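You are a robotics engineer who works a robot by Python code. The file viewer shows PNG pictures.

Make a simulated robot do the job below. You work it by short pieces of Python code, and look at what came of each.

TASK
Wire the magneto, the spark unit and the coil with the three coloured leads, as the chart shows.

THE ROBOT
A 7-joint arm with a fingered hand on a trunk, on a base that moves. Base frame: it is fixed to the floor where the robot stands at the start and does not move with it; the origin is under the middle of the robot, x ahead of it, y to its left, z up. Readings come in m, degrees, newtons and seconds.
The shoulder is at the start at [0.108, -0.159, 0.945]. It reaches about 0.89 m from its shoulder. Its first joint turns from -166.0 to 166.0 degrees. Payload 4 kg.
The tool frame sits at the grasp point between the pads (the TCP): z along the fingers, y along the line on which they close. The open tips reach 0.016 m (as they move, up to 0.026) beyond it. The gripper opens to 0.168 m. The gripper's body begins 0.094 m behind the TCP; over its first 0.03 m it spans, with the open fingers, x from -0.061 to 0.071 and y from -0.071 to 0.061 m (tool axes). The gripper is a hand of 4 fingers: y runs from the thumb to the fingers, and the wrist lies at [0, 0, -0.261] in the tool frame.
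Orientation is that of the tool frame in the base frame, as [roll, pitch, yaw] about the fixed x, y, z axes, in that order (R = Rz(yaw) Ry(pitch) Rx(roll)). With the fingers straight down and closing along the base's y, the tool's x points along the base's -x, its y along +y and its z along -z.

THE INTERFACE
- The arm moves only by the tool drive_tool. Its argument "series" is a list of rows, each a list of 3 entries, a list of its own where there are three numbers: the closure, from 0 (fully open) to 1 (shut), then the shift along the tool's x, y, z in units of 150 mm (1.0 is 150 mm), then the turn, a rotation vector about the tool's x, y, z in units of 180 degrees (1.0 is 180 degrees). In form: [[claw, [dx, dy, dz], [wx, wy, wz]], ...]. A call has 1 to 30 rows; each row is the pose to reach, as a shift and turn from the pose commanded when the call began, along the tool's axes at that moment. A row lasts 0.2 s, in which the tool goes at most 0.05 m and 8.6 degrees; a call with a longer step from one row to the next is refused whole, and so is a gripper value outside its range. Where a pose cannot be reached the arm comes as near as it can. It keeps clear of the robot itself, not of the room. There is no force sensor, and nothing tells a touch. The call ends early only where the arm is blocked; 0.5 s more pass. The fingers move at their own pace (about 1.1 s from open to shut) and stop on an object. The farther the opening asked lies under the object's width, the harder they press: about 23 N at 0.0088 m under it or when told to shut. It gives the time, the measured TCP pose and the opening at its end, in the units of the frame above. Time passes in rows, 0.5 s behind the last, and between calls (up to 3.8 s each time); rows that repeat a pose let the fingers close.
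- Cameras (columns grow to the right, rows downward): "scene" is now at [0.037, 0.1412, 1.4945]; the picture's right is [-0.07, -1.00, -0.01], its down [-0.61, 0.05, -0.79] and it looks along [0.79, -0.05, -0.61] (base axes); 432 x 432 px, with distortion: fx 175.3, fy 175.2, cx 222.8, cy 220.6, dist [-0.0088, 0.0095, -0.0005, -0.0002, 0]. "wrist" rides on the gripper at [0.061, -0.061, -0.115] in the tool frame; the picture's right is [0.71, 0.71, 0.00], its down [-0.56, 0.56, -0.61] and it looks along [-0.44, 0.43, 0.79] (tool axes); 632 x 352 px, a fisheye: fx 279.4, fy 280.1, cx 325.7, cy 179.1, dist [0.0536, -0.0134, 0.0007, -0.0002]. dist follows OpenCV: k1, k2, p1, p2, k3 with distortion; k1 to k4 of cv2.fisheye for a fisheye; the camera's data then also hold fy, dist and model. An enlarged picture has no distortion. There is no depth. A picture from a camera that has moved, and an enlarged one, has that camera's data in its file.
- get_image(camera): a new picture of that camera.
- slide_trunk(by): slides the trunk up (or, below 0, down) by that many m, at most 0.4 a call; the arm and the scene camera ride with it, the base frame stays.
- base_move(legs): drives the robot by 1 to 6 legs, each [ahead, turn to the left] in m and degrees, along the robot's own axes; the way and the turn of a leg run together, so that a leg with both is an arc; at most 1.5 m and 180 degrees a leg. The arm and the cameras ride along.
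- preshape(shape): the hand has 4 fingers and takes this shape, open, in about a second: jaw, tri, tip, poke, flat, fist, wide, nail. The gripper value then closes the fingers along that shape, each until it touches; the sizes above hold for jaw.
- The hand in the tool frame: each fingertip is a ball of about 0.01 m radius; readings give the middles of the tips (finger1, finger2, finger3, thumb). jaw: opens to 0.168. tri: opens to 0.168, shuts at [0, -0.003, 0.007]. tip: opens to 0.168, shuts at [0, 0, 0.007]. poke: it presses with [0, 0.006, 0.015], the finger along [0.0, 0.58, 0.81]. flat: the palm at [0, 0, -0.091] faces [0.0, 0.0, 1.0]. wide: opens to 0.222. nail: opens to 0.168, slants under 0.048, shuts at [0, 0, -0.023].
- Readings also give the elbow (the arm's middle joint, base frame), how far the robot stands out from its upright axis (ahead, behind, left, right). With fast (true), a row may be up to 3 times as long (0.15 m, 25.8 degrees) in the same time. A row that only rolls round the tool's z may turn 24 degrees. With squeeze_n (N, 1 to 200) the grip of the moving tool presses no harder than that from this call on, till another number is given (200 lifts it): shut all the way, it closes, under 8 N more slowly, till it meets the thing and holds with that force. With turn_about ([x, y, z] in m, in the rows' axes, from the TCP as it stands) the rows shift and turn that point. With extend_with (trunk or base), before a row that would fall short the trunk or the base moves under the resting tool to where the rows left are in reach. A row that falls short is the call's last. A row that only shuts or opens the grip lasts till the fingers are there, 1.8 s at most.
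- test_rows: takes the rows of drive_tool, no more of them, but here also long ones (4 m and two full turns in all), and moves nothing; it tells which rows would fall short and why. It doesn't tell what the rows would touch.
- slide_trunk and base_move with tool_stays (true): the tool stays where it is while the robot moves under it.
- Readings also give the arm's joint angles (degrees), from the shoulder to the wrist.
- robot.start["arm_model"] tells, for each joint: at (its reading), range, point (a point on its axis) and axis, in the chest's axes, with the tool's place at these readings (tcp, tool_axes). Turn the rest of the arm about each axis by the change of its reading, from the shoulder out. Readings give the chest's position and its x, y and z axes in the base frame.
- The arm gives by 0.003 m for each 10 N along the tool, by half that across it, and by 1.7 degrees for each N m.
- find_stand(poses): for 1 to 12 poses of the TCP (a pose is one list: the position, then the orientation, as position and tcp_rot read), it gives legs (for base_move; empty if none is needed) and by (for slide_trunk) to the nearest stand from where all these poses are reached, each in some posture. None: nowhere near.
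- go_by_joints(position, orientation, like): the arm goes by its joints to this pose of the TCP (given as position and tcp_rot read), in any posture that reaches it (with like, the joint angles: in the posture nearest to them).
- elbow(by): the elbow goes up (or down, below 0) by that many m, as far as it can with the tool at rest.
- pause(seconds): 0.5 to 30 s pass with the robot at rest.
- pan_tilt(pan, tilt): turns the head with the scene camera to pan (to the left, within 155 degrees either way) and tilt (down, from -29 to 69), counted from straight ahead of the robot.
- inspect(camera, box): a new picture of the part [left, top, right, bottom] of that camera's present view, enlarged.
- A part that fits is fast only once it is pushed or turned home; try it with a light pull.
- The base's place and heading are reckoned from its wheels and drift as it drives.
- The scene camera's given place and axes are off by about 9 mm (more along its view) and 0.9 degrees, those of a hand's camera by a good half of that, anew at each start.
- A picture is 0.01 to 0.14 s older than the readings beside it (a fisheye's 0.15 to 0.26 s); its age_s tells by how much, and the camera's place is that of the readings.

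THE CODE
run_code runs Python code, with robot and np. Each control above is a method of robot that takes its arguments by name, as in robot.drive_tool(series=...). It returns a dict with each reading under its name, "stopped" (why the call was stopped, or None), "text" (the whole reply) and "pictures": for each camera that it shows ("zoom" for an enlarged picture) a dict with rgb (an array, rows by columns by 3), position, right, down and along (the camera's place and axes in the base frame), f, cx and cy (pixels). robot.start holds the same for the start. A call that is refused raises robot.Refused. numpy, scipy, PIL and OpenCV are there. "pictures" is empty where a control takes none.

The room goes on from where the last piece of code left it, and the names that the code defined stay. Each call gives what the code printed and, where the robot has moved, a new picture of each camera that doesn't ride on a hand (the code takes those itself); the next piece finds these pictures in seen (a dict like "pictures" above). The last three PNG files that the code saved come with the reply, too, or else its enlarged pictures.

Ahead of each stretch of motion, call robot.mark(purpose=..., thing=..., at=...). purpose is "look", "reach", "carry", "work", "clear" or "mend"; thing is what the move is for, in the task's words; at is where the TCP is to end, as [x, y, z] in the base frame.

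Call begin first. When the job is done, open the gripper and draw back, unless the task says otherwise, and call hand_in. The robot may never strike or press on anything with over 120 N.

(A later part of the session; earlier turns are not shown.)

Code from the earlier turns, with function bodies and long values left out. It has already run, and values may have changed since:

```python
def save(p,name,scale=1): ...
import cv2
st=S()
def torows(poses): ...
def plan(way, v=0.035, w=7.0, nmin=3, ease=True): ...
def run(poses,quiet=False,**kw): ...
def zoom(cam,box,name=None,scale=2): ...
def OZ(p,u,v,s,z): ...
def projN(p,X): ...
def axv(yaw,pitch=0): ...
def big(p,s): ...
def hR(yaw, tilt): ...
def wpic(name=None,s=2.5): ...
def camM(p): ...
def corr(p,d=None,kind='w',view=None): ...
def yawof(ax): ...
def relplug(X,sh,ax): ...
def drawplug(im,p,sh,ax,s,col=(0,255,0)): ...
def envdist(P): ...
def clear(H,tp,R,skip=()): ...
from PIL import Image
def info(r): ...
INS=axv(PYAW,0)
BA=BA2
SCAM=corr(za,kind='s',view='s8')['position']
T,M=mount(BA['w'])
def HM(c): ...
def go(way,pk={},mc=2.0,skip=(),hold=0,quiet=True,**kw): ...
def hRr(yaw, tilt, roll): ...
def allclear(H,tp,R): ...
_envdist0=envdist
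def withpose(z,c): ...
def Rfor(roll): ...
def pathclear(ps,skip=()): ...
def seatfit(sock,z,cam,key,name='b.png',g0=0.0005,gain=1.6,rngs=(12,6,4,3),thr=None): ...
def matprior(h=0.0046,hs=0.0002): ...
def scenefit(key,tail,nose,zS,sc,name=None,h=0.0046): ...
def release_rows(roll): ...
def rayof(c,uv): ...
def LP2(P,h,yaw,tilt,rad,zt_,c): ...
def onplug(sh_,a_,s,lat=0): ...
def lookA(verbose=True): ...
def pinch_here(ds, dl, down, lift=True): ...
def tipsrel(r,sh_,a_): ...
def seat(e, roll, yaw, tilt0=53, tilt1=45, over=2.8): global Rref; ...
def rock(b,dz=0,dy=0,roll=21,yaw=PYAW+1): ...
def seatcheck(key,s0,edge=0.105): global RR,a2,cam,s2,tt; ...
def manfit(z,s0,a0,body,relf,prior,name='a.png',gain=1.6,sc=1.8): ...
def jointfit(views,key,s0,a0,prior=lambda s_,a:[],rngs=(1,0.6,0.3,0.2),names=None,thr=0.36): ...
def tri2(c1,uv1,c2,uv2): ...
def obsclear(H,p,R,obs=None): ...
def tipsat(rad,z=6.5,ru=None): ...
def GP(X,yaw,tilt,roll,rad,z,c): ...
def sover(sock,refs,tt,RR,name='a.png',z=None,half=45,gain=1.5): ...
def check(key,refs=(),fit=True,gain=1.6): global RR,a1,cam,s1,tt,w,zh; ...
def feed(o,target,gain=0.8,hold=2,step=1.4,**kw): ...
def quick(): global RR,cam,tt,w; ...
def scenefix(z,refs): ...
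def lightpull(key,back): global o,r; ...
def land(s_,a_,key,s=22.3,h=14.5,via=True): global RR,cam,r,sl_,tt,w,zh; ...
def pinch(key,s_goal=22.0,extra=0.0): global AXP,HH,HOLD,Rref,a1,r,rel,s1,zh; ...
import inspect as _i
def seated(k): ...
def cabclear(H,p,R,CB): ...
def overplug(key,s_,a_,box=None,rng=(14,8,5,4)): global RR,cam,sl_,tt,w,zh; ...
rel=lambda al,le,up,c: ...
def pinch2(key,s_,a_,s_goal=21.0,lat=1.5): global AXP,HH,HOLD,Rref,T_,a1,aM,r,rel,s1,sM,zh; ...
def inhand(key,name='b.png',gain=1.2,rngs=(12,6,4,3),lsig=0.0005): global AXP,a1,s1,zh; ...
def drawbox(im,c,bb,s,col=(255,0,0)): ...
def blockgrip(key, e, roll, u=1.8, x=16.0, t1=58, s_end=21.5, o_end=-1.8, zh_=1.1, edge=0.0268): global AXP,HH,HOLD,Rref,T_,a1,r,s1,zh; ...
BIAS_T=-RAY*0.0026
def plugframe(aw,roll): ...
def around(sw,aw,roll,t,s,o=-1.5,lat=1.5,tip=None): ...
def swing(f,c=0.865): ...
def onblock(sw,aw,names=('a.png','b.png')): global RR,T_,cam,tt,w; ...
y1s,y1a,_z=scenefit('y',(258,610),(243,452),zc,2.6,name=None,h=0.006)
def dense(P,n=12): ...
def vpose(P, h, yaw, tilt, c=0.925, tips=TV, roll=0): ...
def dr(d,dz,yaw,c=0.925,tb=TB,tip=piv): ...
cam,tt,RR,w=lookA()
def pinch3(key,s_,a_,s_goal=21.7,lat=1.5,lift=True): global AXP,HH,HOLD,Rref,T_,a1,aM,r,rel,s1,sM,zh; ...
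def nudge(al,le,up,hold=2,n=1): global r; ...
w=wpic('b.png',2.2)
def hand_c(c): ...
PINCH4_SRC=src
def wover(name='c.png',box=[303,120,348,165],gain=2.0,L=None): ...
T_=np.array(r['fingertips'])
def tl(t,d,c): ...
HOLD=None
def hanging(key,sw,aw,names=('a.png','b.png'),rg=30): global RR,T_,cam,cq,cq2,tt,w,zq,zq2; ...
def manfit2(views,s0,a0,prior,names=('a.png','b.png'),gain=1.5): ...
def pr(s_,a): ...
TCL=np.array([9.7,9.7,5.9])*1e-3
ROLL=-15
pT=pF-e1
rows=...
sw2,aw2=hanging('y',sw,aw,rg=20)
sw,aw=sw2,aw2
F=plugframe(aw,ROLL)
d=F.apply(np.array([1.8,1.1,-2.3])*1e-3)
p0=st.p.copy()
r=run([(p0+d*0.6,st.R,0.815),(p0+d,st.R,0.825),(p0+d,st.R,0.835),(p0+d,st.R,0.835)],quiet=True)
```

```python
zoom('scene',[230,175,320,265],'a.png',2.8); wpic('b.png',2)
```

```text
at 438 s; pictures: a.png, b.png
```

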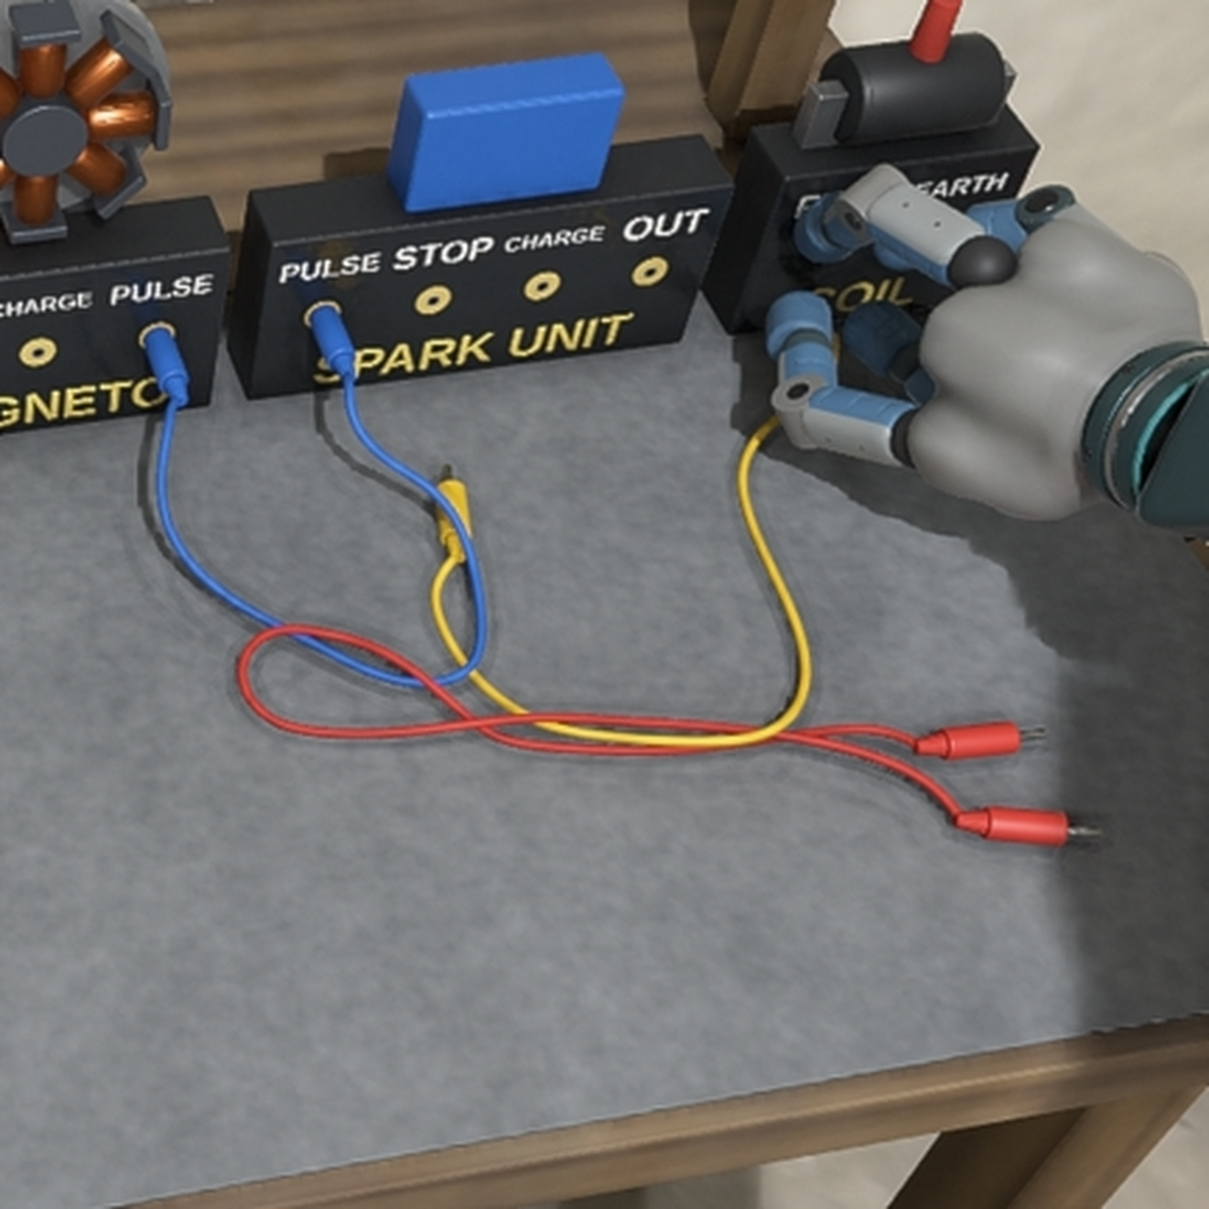

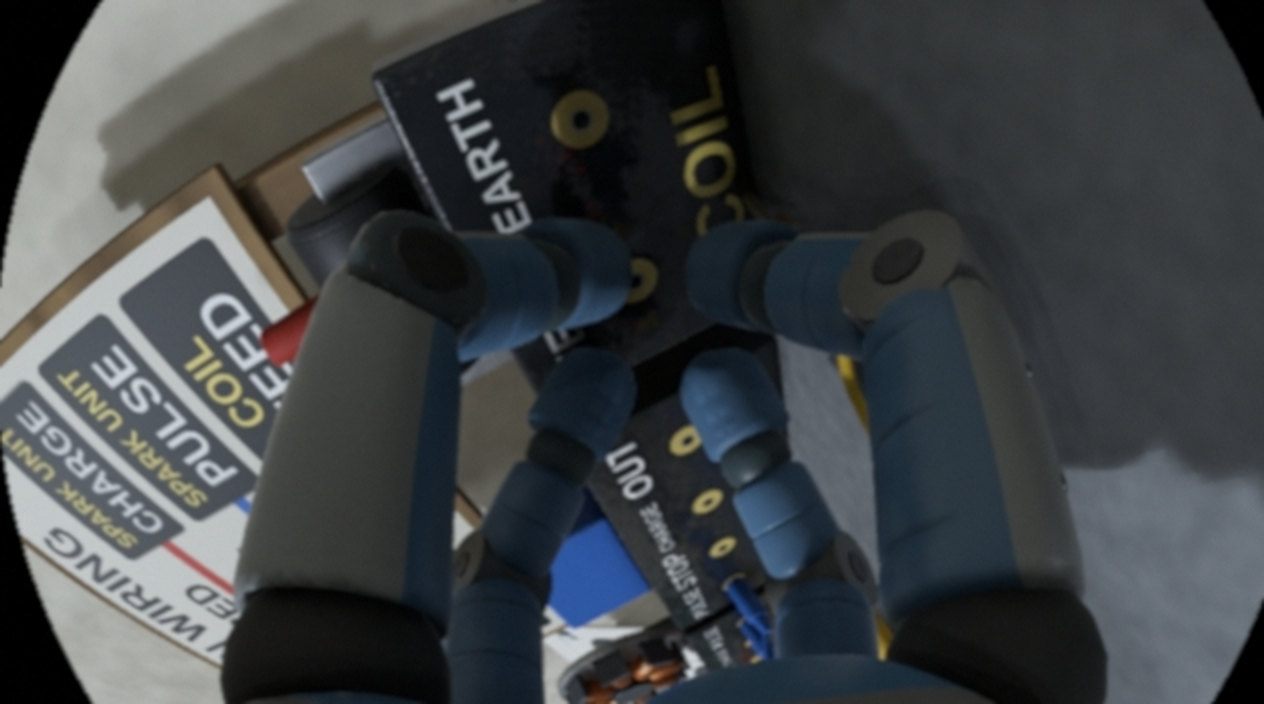

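```python
M=RR.as_matrix().T@camM(cam); print(M.round(4),T,RR.inv().apply(cam['position']-tt))
import linecache
ks=sorted([k for k in linecache.cache if k.startswith('code')],key=lambda k:int(k[4:])); print(len(ks),ks[:3],ks[-3:])
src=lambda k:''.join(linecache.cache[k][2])
import re
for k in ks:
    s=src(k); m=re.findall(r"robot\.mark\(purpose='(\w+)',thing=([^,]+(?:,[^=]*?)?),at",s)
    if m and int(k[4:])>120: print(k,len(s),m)
```

```text
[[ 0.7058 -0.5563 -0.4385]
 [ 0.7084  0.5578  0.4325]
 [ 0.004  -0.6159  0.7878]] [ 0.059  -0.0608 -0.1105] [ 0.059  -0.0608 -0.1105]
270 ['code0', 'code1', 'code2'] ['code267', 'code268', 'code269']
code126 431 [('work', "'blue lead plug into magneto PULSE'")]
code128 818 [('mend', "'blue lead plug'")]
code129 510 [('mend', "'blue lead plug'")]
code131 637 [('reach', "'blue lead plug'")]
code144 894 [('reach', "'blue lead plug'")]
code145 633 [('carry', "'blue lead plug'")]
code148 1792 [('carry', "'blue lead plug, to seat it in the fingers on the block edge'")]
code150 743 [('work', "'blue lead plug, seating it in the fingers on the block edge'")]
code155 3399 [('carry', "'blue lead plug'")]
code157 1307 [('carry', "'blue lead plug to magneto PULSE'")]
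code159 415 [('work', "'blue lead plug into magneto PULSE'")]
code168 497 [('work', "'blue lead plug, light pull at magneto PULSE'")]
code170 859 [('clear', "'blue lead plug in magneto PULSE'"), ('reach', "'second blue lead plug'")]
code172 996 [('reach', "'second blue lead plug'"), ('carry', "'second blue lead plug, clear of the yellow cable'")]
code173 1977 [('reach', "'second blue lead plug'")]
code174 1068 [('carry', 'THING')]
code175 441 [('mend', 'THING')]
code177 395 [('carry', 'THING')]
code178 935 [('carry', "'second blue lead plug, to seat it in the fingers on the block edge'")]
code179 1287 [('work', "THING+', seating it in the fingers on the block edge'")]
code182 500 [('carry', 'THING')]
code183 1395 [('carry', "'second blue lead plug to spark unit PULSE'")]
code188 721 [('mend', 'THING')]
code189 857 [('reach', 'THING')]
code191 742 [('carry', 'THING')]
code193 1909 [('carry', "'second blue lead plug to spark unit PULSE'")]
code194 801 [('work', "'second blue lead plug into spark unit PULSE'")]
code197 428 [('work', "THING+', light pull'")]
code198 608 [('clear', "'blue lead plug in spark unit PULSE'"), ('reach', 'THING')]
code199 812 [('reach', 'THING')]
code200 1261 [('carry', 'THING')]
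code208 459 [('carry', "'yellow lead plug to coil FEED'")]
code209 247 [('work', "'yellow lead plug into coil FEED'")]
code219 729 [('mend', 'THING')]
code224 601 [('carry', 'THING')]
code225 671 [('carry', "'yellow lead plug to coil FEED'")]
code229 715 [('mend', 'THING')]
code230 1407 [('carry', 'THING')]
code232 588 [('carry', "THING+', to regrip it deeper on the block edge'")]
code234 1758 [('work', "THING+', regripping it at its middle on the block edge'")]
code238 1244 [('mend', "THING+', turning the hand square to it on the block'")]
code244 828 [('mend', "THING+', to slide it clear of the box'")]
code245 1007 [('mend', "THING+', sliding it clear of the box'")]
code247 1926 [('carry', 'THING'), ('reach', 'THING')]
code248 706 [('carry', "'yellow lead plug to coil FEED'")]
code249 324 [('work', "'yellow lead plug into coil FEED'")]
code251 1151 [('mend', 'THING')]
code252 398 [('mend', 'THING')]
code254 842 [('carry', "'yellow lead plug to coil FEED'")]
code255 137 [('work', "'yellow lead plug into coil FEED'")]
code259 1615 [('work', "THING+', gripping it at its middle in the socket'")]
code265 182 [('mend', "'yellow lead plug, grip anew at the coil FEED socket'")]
at 438 s; pictures: none, as the robot has not moved
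```

```python
del src
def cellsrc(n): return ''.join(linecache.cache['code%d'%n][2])
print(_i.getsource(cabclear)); print(PINCH4_SRC[-620:])
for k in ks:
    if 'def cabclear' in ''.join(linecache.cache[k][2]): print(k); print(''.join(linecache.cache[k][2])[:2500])
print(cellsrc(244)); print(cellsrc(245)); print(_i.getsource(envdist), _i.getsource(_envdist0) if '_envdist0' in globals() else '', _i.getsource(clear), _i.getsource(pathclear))
```

```text
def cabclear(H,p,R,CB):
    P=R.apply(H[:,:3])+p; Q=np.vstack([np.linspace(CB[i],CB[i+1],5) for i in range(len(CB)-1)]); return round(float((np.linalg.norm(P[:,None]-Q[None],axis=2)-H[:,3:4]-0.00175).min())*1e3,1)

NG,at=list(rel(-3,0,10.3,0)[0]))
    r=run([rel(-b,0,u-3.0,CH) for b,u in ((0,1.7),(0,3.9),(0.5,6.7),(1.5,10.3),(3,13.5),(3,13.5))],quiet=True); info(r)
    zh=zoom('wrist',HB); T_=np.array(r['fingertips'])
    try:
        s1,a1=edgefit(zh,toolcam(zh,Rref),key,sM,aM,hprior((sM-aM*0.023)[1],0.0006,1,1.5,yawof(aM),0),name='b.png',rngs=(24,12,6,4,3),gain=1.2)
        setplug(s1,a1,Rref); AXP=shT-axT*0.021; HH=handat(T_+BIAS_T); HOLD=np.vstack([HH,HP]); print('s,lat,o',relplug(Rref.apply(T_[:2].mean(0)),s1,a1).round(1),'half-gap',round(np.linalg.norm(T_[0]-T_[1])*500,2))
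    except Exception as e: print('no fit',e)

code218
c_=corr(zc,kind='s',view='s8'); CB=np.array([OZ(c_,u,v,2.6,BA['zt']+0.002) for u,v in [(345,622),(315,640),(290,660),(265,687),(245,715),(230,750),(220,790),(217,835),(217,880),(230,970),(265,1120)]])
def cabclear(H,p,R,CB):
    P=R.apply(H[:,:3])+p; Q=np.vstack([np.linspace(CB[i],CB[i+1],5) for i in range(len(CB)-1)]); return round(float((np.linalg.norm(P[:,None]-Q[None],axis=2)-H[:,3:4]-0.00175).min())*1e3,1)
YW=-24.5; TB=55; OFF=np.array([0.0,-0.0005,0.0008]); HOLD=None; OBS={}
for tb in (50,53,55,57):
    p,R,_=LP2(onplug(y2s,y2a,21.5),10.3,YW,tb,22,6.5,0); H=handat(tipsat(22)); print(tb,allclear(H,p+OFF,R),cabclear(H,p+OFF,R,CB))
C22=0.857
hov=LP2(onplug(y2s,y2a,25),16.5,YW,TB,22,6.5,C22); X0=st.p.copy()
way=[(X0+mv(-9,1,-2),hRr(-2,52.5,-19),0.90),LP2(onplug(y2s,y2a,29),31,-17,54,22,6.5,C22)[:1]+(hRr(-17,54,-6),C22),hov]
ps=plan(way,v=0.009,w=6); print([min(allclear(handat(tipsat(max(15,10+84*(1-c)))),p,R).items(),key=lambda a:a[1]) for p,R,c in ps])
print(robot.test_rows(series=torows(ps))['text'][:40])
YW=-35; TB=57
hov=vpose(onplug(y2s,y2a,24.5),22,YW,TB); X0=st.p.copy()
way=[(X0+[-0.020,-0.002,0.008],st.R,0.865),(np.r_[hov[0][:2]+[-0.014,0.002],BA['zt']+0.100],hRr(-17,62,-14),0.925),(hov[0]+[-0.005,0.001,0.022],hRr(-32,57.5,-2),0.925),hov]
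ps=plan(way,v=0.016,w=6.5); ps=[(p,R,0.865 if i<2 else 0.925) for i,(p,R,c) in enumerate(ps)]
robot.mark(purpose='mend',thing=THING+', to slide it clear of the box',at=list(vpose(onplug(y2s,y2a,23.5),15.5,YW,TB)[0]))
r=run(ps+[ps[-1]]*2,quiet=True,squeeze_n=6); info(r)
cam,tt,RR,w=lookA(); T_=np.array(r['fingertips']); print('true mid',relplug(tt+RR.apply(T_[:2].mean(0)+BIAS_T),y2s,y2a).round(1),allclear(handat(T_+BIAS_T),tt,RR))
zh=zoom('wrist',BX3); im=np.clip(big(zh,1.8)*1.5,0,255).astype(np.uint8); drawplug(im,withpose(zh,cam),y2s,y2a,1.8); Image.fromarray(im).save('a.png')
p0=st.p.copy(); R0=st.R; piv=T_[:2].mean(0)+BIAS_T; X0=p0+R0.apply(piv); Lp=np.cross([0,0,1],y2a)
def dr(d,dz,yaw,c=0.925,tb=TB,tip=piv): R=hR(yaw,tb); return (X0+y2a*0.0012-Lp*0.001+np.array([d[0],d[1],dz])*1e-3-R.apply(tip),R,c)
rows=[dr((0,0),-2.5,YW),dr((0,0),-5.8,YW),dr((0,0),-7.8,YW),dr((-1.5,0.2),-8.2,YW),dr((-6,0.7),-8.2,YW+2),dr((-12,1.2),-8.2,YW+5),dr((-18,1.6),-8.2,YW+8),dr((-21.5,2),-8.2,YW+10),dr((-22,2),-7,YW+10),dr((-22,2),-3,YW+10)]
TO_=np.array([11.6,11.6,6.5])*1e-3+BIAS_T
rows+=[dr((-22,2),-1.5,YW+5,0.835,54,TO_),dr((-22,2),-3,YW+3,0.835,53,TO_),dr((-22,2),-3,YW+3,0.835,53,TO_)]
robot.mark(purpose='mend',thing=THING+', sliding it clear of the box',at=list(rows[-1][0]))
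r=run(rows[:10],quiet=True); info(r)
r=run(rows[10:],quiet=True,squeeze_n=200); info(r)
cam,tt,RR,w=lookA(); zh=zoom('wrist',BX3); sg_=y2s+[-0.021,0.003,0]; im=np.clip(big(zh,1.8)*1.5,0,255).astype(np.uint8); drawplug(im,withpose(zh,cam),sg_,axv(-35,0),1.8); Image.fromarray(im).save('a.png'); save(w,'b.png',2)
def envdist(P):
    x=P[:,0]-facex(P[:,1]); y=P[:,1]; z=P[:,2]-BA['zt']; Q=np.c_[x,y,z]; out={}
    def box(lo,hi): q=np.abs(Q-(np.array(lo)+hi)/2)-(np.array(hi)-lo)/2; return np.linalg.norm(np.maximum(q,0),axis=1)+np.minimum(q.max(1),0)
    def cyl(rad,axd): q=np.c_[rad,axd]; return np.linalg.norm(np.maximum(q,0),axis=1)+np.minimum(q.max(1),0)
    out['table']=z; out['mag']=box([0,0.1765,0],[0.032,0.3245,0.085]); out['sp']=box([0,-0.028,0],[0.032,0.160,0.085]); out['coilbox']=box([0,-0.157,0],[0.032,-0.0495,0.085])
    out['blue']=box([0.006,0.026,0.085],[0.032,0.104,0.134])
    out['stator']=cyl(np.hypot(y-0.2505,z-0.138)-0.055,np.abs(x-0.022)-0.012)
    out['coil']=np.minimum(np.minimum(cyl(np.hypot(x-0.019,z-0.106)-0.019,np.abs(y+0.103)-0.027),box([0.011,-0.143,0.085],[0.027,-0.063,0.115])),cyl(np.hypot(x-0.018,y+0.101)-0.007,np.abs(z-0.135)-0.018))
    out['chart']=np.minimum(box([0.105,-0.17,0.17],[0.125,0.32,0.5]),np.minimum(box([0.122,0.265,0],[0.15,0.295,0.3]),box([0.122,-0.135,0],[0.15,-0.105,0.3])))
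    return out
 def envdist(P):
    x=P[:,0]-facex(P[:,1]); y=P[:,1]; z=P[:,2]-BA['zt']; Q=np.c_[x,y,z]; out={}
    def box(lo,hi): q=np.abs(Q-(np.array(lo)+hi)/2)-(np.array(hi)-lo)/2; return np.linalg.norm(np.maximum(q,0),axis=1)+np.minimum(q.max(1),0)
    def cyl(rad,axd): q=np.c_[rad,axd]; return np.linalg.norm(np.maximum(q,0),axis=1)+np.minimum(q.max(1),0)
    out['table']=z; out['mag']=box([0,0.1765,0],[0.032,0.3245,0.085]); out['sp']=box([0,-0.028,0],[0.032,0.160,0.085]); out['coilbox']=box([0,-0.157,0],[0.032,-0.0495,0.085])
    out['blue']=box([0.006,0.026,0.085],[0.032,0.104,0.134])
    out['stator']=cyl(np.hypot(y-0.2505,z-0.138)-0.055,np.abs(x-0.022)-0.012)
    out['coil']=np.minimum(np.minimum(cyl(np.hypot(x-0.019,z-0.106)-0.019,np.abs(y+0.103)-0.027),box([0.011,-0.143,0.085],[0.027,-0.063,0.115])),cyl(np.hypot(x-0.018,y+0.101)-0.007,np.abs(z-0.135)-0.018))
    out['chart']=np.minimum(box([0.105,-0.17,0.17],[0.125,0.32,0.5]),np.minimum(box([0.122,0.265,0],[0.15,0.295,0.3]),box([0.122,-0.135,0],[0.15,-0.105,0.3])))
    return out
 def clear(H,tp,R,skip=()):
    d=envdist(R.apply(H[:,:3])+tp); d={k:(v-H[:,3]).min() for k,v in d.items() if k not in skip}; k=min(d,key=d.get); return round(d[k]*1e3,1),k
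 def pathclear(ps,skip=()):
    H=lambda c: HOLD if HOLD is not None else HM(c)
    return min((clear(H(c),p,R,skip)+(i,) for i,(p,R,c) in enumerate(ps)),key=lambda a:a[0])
at 438 s; pictures: none, as the robot has not moved
```

```python
zc=zoom('scene',[245,192,301,248],'a.png',3.2); c_=corr(zc,kind='s',view='s8')
im=big(zc,3.2).copy()
for x in np.arange(0.82,1.06,0.02):
    for y in np.arange(-0.10,0.2,0.02):
        u,v=(projN(c_,np.array([[x,y,BA['zt']+0.002]]))[0]+.5)*3.2-.5
        if 0<u<im.shape[1] and 0<v<im.shape[0]:
            cv2.circle(im,(int(u),int(v)),2,(255,255,255),-1)
            if round(x*100)%4==2 and round(y*100)%4==0: cv2.putText(im,'%d,%d'%(round(x*100),round(y*100)),(int(u)+3,int(v)-3),0,0.42,(255,255,255),1,cv2.LINE_AA)
drawplug(im,c_,y1s,y1a,3.2); Image.fromarray(im).save('a.png'); print(y1s,yawof(y1a),im.shape,SCAM)
```

```text
[0.9912 0.1003 0.8092] -14.506110040570682 (1382, 1382, 3) [0.4142 0.4359 1.4744]
at 438 s; pictures: a.png
```

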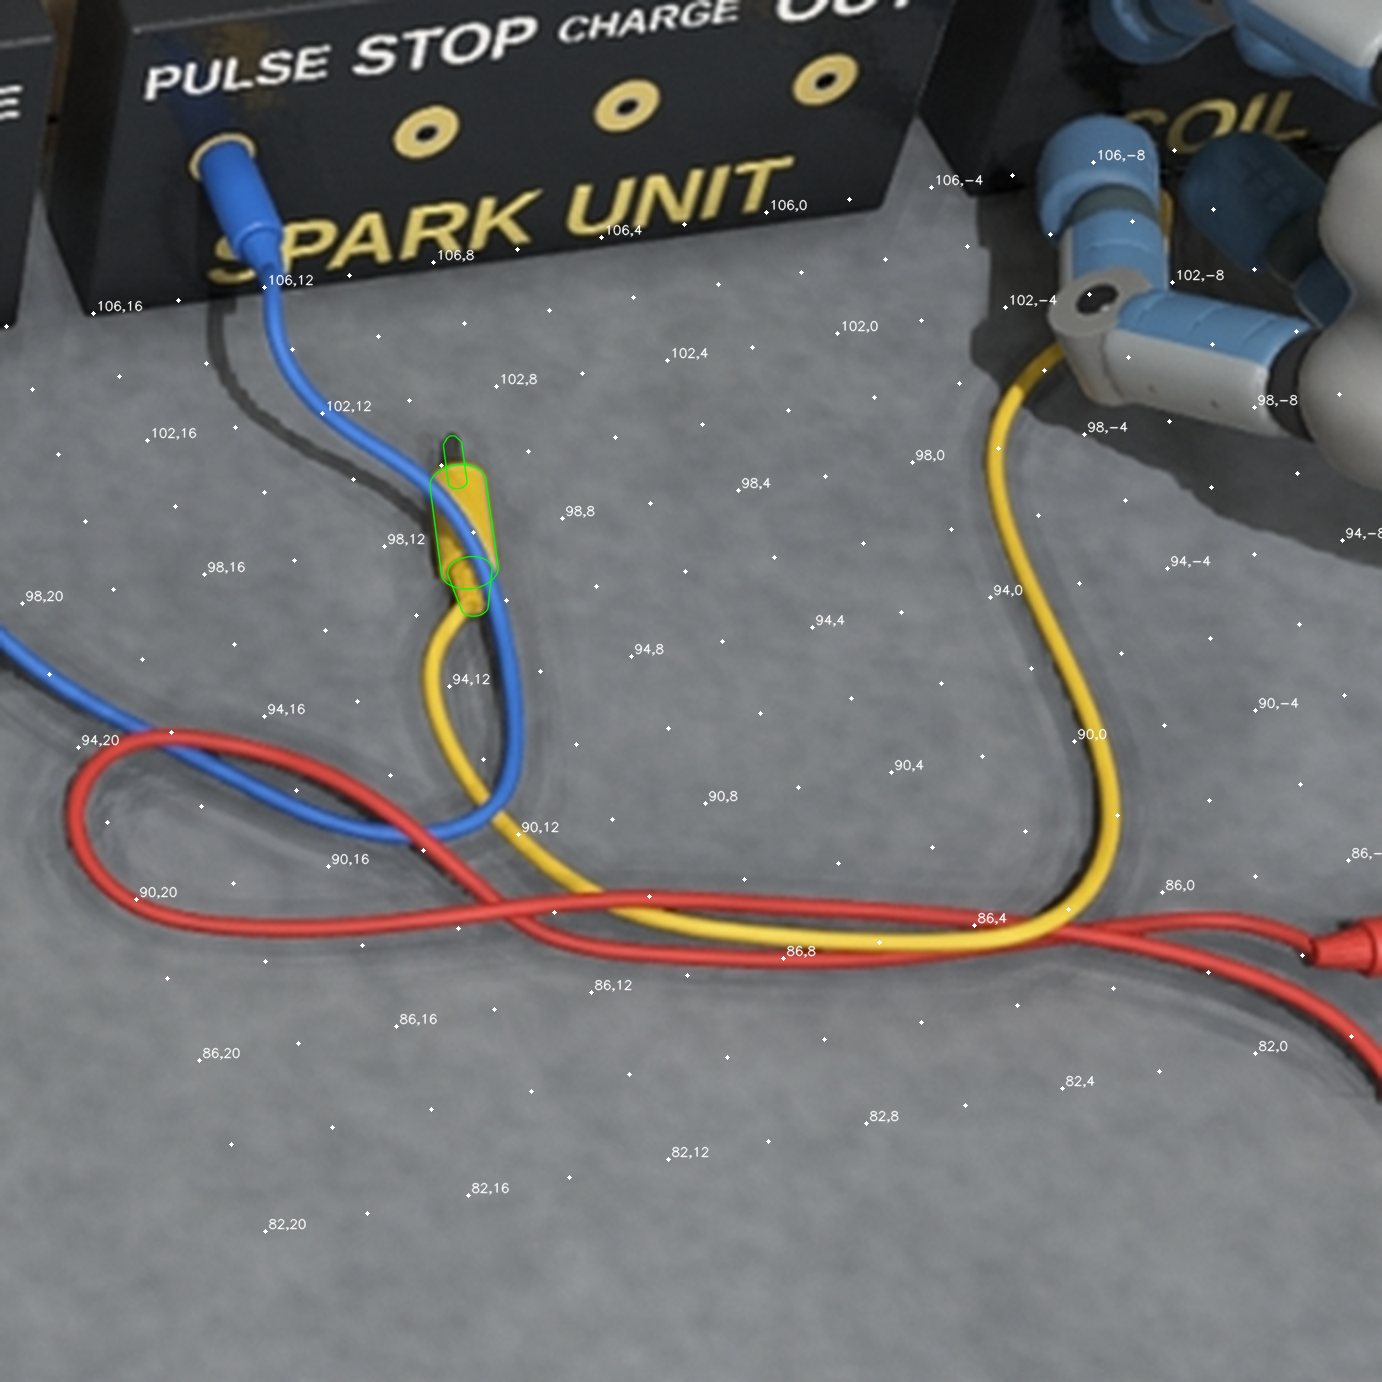

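```python
SEAT={'mP':(BA['L']['mP'],INS),'sP':(BA['L']['sP'],INS)}
zt=BA['zt']
pts=[(268,270,43),(272,330,40),(290,380,37),(325,415,34),(380,452,30),(430,485,26),(465,530,20),(488,585,12),(503,650,5),(516,720,3),(512,780,4),(490,812,5.4),(440,833,2)]
CBL=np.array([OZ(c_,u,v,3.2,zt+h*1e-3) for u,v,h in pts]); print(np.array([relplug(p,y1s,y1a) for p in CBL]).round(0))
CY2=np.array([OZ(c_,u,v,3.2,zt+0.0018) for u,v in [(1060,350),(1020,385),(998,430),(995,480),(1008,535),(1030,595),(1058,660),(1083,715),(1102,770),(1110,820)]]); print(CY2[:,:2].round(4))
OFF=np.array([-0.3,-0.3,0.5])*1e-3; YW=-14.5; HOLD=None
TP=tipsat(18)
def tpose(P,h,yaw,tilt,rad,c,roll=0): R=hRr(yaw,tilt,roll); return (np.r_[P[:2],zt+h*1e-3]-OFF-R.apply(tipsat(rad)[:2].mean(0)+BIAS_T),R,c)
for tb in (42,46,50,53):
    for h in (30,10):
        p,R,c=tpose(onplug(y1s,y1a,-10),h,YW,tb,18,0.905); H=hand_c(c)
        print(tb,h,{k:float(v) for k,v in allclear(H,p,R).items()},obsclear(H,p,R,SEAT),cabclear(H,p,R,CBL),robot.test_rows(series=torows([(p,R,c)]))['text'][:22])
for P,yw in (([1.012,0.088],-20),([1.016,0.065],-35),([1.016,0.045],-45)):
  for tb in (46,50,53):
    p,R,c=tpose(np.array(P),10.5,yw,tb,15.5,0.95); H=hand_c(c); print(P,tb,{k:float(v) for k,v in allclear(H,p,R).items()},obsclear(H,p,R,SEAT),cabclear(H,p,R,CBL),robot.test_rows(series=torows([(p,R,c)]))['text'][:22])
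```

```text
[[-25.  44.  37.]
 [-10.  44.  34.]
 [  2.  40.  31.]
 [  9.  33.  28.]
 [ 15.  22.  24.]
 [ 20.  11.  20.]
 [ 27.   3.  14.]
 [ 35.  -2.   6.]
 [ 47.  -5.  -1.]
 [ 64.  -6.  -3.]
 [ 81.  -3.  -2.]
 [ 90.   2.  -1.]
 [ 93.  12.  -4.]]
[[ 1.0054 -0.0462]
 [ 0.9971 -0.0329]
 [ 0.9854 -0.0224]
 [ 0.9716 -0.0154]
 [ 0.9561 -0.0113]
 [ 0.9392 -0.0085]
 [ 0.9212 -0.0064]
 [ 0.9063 -0.005 ]
 [ 0.8919 -0.0023]
 [ 0.8795  0.0018]]
42 30 {'table': 18.4} {'mP': 68.9, 'sP': 12.5} -6.8 every row is in reach

42 10 {'table': -1.6} {'mP': 61.4, 'sP': 3.4} 1.5 every row is in reach

46 30 {'table': 18.4} {'mP': 69.4, 'sP': 12.9} -8.2 every row is in reach

46 10 {'table': -1.6} {'mP': 61.4, 'sP': 4.0} 3.0 every row is in reach

50 30 {'table': 18.3} {'mP': 69.9, 'sP': 13.4} -9.3 every row is in reach

50 10 {'table': -1.7} {'mP': 61.2, 'sP': 5.0} 4.5 every row is in reach

53 30 {'table': 18.3} {'mP': 70.3, 'sP': 13.8} -9.7 every row is in reach

53 10 {'table': -1.7} {'mP': 61.3, 'sP': 5.9} 5.7 every row is in reach

[1.012, 0.088] 46 {'table': -1.4, 'sp': 17.7} {'mP': 66.6, 'sP': 10.7} 0.9 every row is in reach

[1.012, 0.088] 50 {'table': -1.5, 'sp': 18.8} {'mP': 67.8, 'sP': 10.8} 3.4 every row is in reach

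[1.012, 0.088] 53 {'table': -1.5, 'sp': 19.6} {'mP': 67.2, 'sP': 10.3} 5.3 every row is in reach

[1.016, 0.065] 46 {'table': -1.4, 'sp': 7.6, 'blue': 14.6} {'mP': 67.2, 'sP': 22.9} -10.2 every row is in reach

[1.016, 0.065] 50 {'table': -1.5, 'sp': 11.5, 'blue': 18.4} {'mP': 67.6, 'sP': 25.5} -7.8 every row is in reach

[1.016, 0.065] 53 {'table': -1.5, 'sp': 13.8} {'mP': 68.1, 'sP': 27.6} -5.3 every row is in reach

[1.016, 0.045] 46 {'table': -1.4, 'sp': 1.8, 'blue': 9.1} {'mP': 73.1, 'sP': 19.4} 2.4 every row is in reach

[1.016, 0.045] 50 {'table': -1.5, 'sp': 5.3, 'blue': 12.4} {'mP': 70.5, 'sP': 21.2} -2.5 every row is in reach

[1.016, 0.045] 53 {'table': -1.5, 'sp': 7.8, 'blue': 14.9} {'mP': 69.0, 'sP': 22.9} -5.9 every row is in reach
at 438 s; pictures: scene
```

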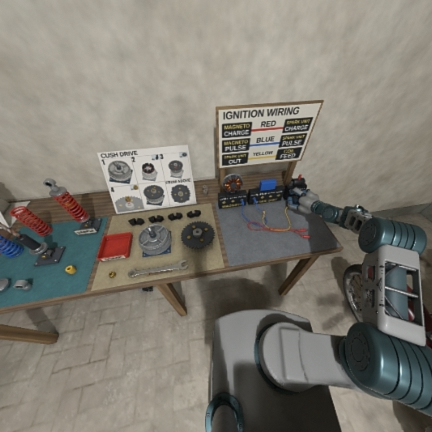

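```python
TB=53; THING='yellow lead plug'
hov=tpose(onplug(y1s,y1a,-11),24,YW,TB,19,0.893); X0=st.p.copy()
way=[(X0+[-0.016,0.002,0.008],st.R,0.84),tpose(np.array([0.992,-0.02]),62,-8,60,21,0.86,-9),tpose(np.array([0.997,0.070]),58,-13,54,19,0.893,-1),tpose(onplug(y1s,y1a,-11),42,YW,TB,19,0.893),hov]
ps=plan(way,v=0.022,w=6.5); print([min(obsclear(hand_c(c),p,R,SEAT).values()) for p,R,c in ps])
robot.mark(purpose='reach',thing=THING+' (the end under the blue cable)',at=list(hov[0]))
r=go(way,pk=dict(v=0.022,w=6.5),hold=2,mc=2.0,squeeze_n=200)
cam,tt,RR,w=lookA(); save(w,'b.png',2); zh=zoom('wrist',[305,120,415,230]); im=np.clip(big(zh,1.7)*1.3,0,255).astype(np.uint8); drawplug(im,withpose(zh,cam),y1s,y1a,1.7); Image.fromarray(im).save('a.png')
zS=zoom('scene',[230,175,320,265],'c.png',2.8)
```

```text
[160.0, 160.9, 148.2, 129.1, 111.3, 92.9, 74.3, 56.3, 38.7, 18.6, 14.8, 10.9]
rows 12 clearance (np.float64(10.9), 'table', 11)
441.1 err [ 0.9  0.3 -0.3] rot [ 0.   0.2 -0.4] w 0.018 h [22.9 23.  42.5 43.9] [[18.1, -0.2, 5.6], [0.2, 18.2, 5.0], [-17.7, 0.4, 6.1], [-0.4, -19.8, 6.4]]
n 43 rings 3 y 0.003 0.3 shift [ 0.87 -0.19  0.4 ] sd [0.24 0.19 0.28] rot [ 0.   -0.12  0.06] rms 0.79
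true-cmd [ 0.86  0.51 -0.01] [ 0.1   0.08 -0.25]
at 441 s; pictures: scene, b.png, a.png, c.png
```

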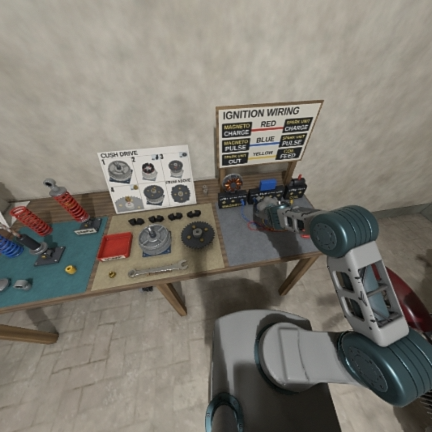

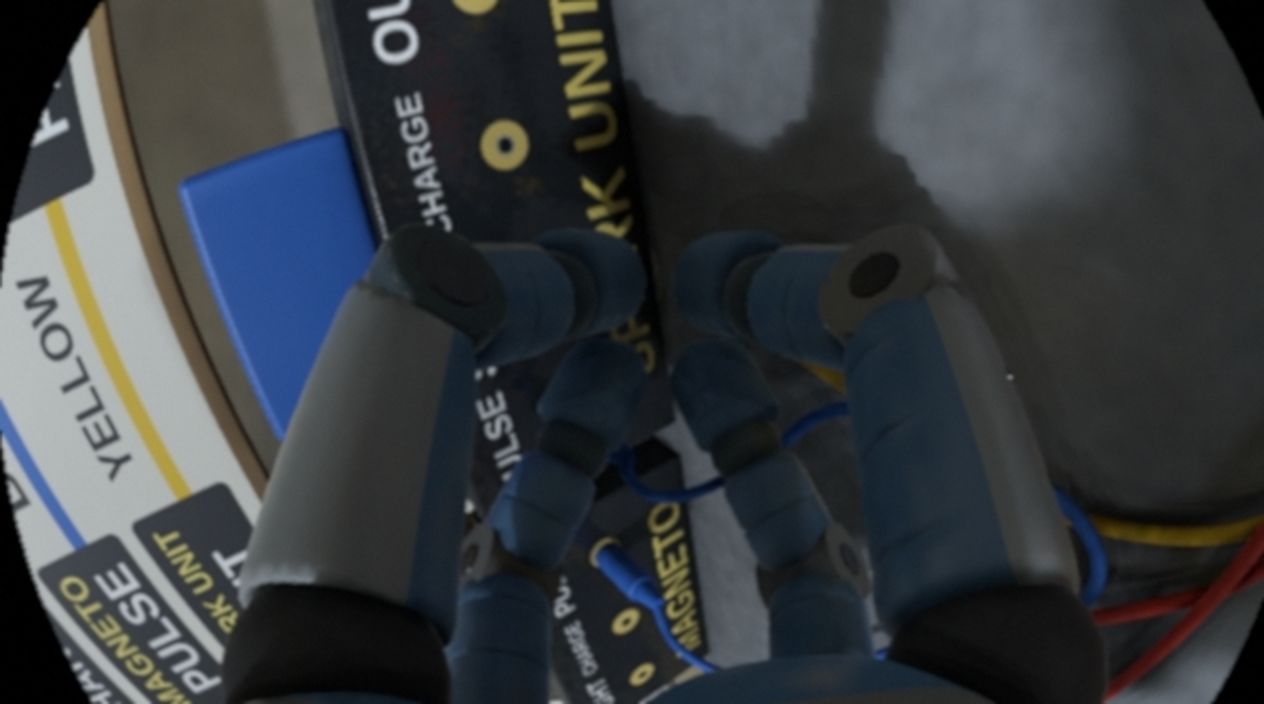

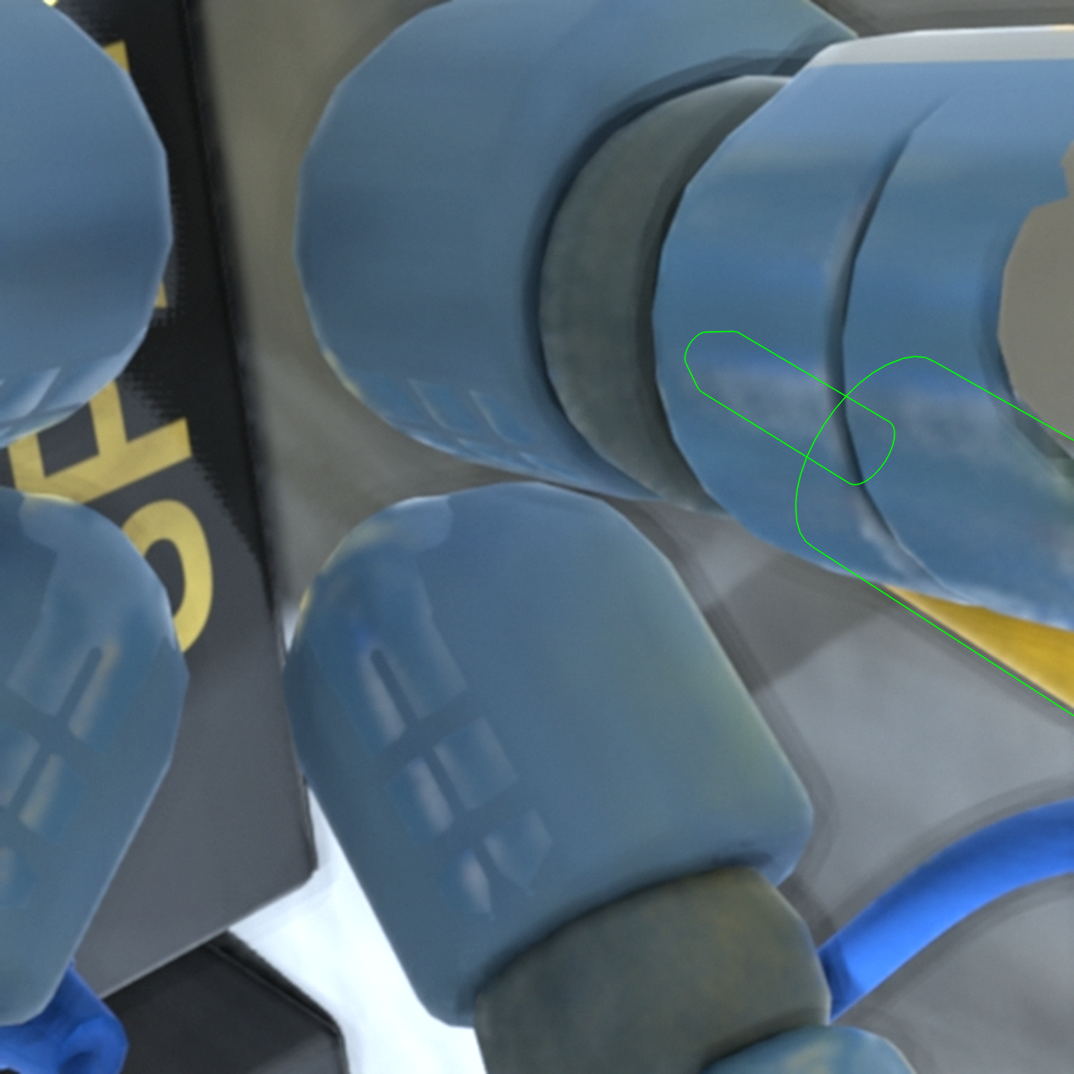

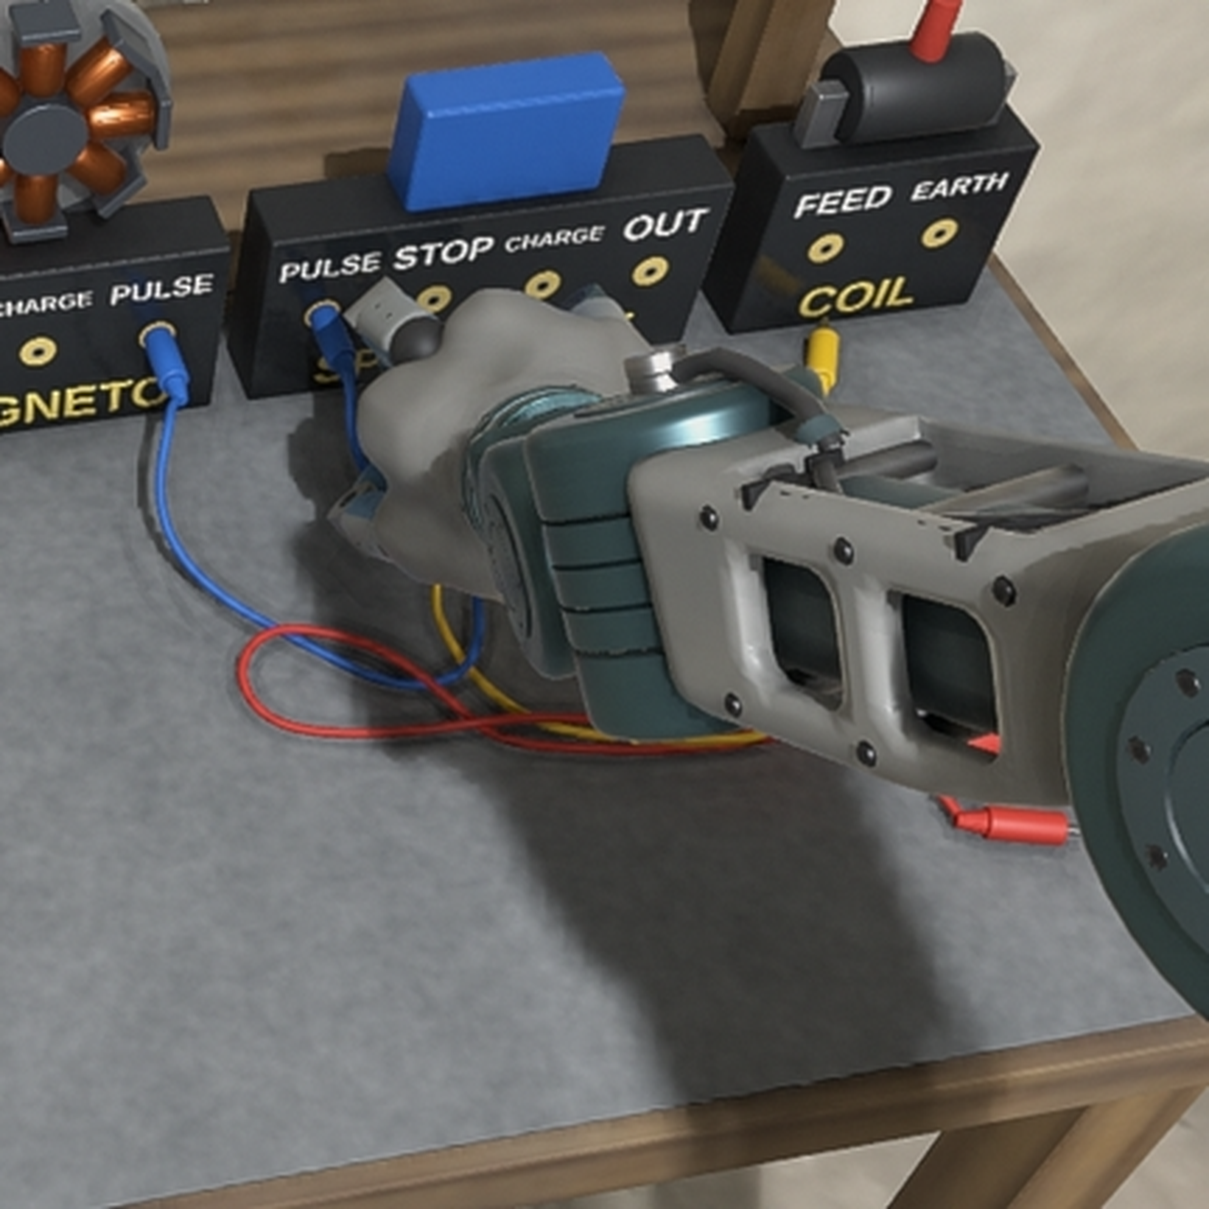

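```python
OFF=np.array([0.7,0.2,0.4])*1e-3; Pp=onplug(y1s,y1a,-11,-0.4)
rows=[tpose(Pp,h,YW,TB,rad,c) for h,rad,c in ((20.5,18.3,0.893),(16,18.3,0.893),(12,18.3,0.893),(9.5,18.3,0.893),(8.8,18.3,0.893))]
r=run(rows,quiet=True,squeeze_n=200); info(r)
r=run([tpose(Pp,8.4,YW,TB,16.5,0.93),tpose(Pp,8.0,YW,TB,15.4,0.95)],quiet=True,squeeze_n=4); info(r)
zs=[zoom('wrist',[325,130,415,220])]
robot.mark(purpose='carry',thing=THING+', drawing it out from under the blue cable',at=list(tpose(np.array([1.015,0.042]),13,-35,TB,15.4,0.95)[0]))
a0=axv(YW,0); rows=[tpose(Pp+a0*d*1e-3,h,YW,TB,15.4,0.95) for d,h in ((0,10.5),(1.5,12.3),(6,12.8),(12,13),(16,13),(17,13))]
r=run(rows,quiet=True); info(r)
cam,tt,RR,w=lookA(); save(w,'b.png',2); zh=zoom('wrist',[325,130,415,220]); im=np.clip(big(zh,1.7)*1.3,0,255).astype(np.uint8); drawplug(im,withpose(zh,cam),y1s+a0*0.017,y1a,1.7); Image.fromarray(im).save('a.png'); save(zs[0],'c.png',1.4)
```

```text
442.4 err [ 1.  -0.1  3. ] rot [ 0.1  0.  -0.5] w 0.0176 h [10.7 10.8 30.3 31.7] [[18.1, -0.2, 5.6], [0.2, 18.2, 5.0], [-17.7, 0.4, 6.1], [-0.4, -19.8, 6.4]]
443.3 err [0.5 0.2 1.2] rot [ 0.2  0.1 -0.4] w 0.0162 h [ 9.4 10.2 24.2 25. ] [[12.5, 0.6, 5.2], [0.5, 12.1, 4.4], [-12.2, 0.0, 4.3], [-0.4, -14.4, 5.3]]
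445.1 err [ 0.  -0.7 -1. ] rot [ 0.   0.2 -0.3] w 0.0106 h [11.8 12.1 26.5 26.5] [[12.5, 0.5, 6.0], [-0.7, 13.4, 5.7], [-12.8, 0.2, 5.4], [0.1, -13.3, 6.1]]
n 35 rings 3 y -0.004 0.271 shift [-1.21 -0.13  2.25] sd [0.25 0.17 0.27] rot [-0.04  0.11  0.09] rms 0.64
true-cmd [ 0.16  0.42 -0.91] [ 0.04  0.31 -0.26]
at 445 s; pictures: scene, b.png, a.png, c.png
```

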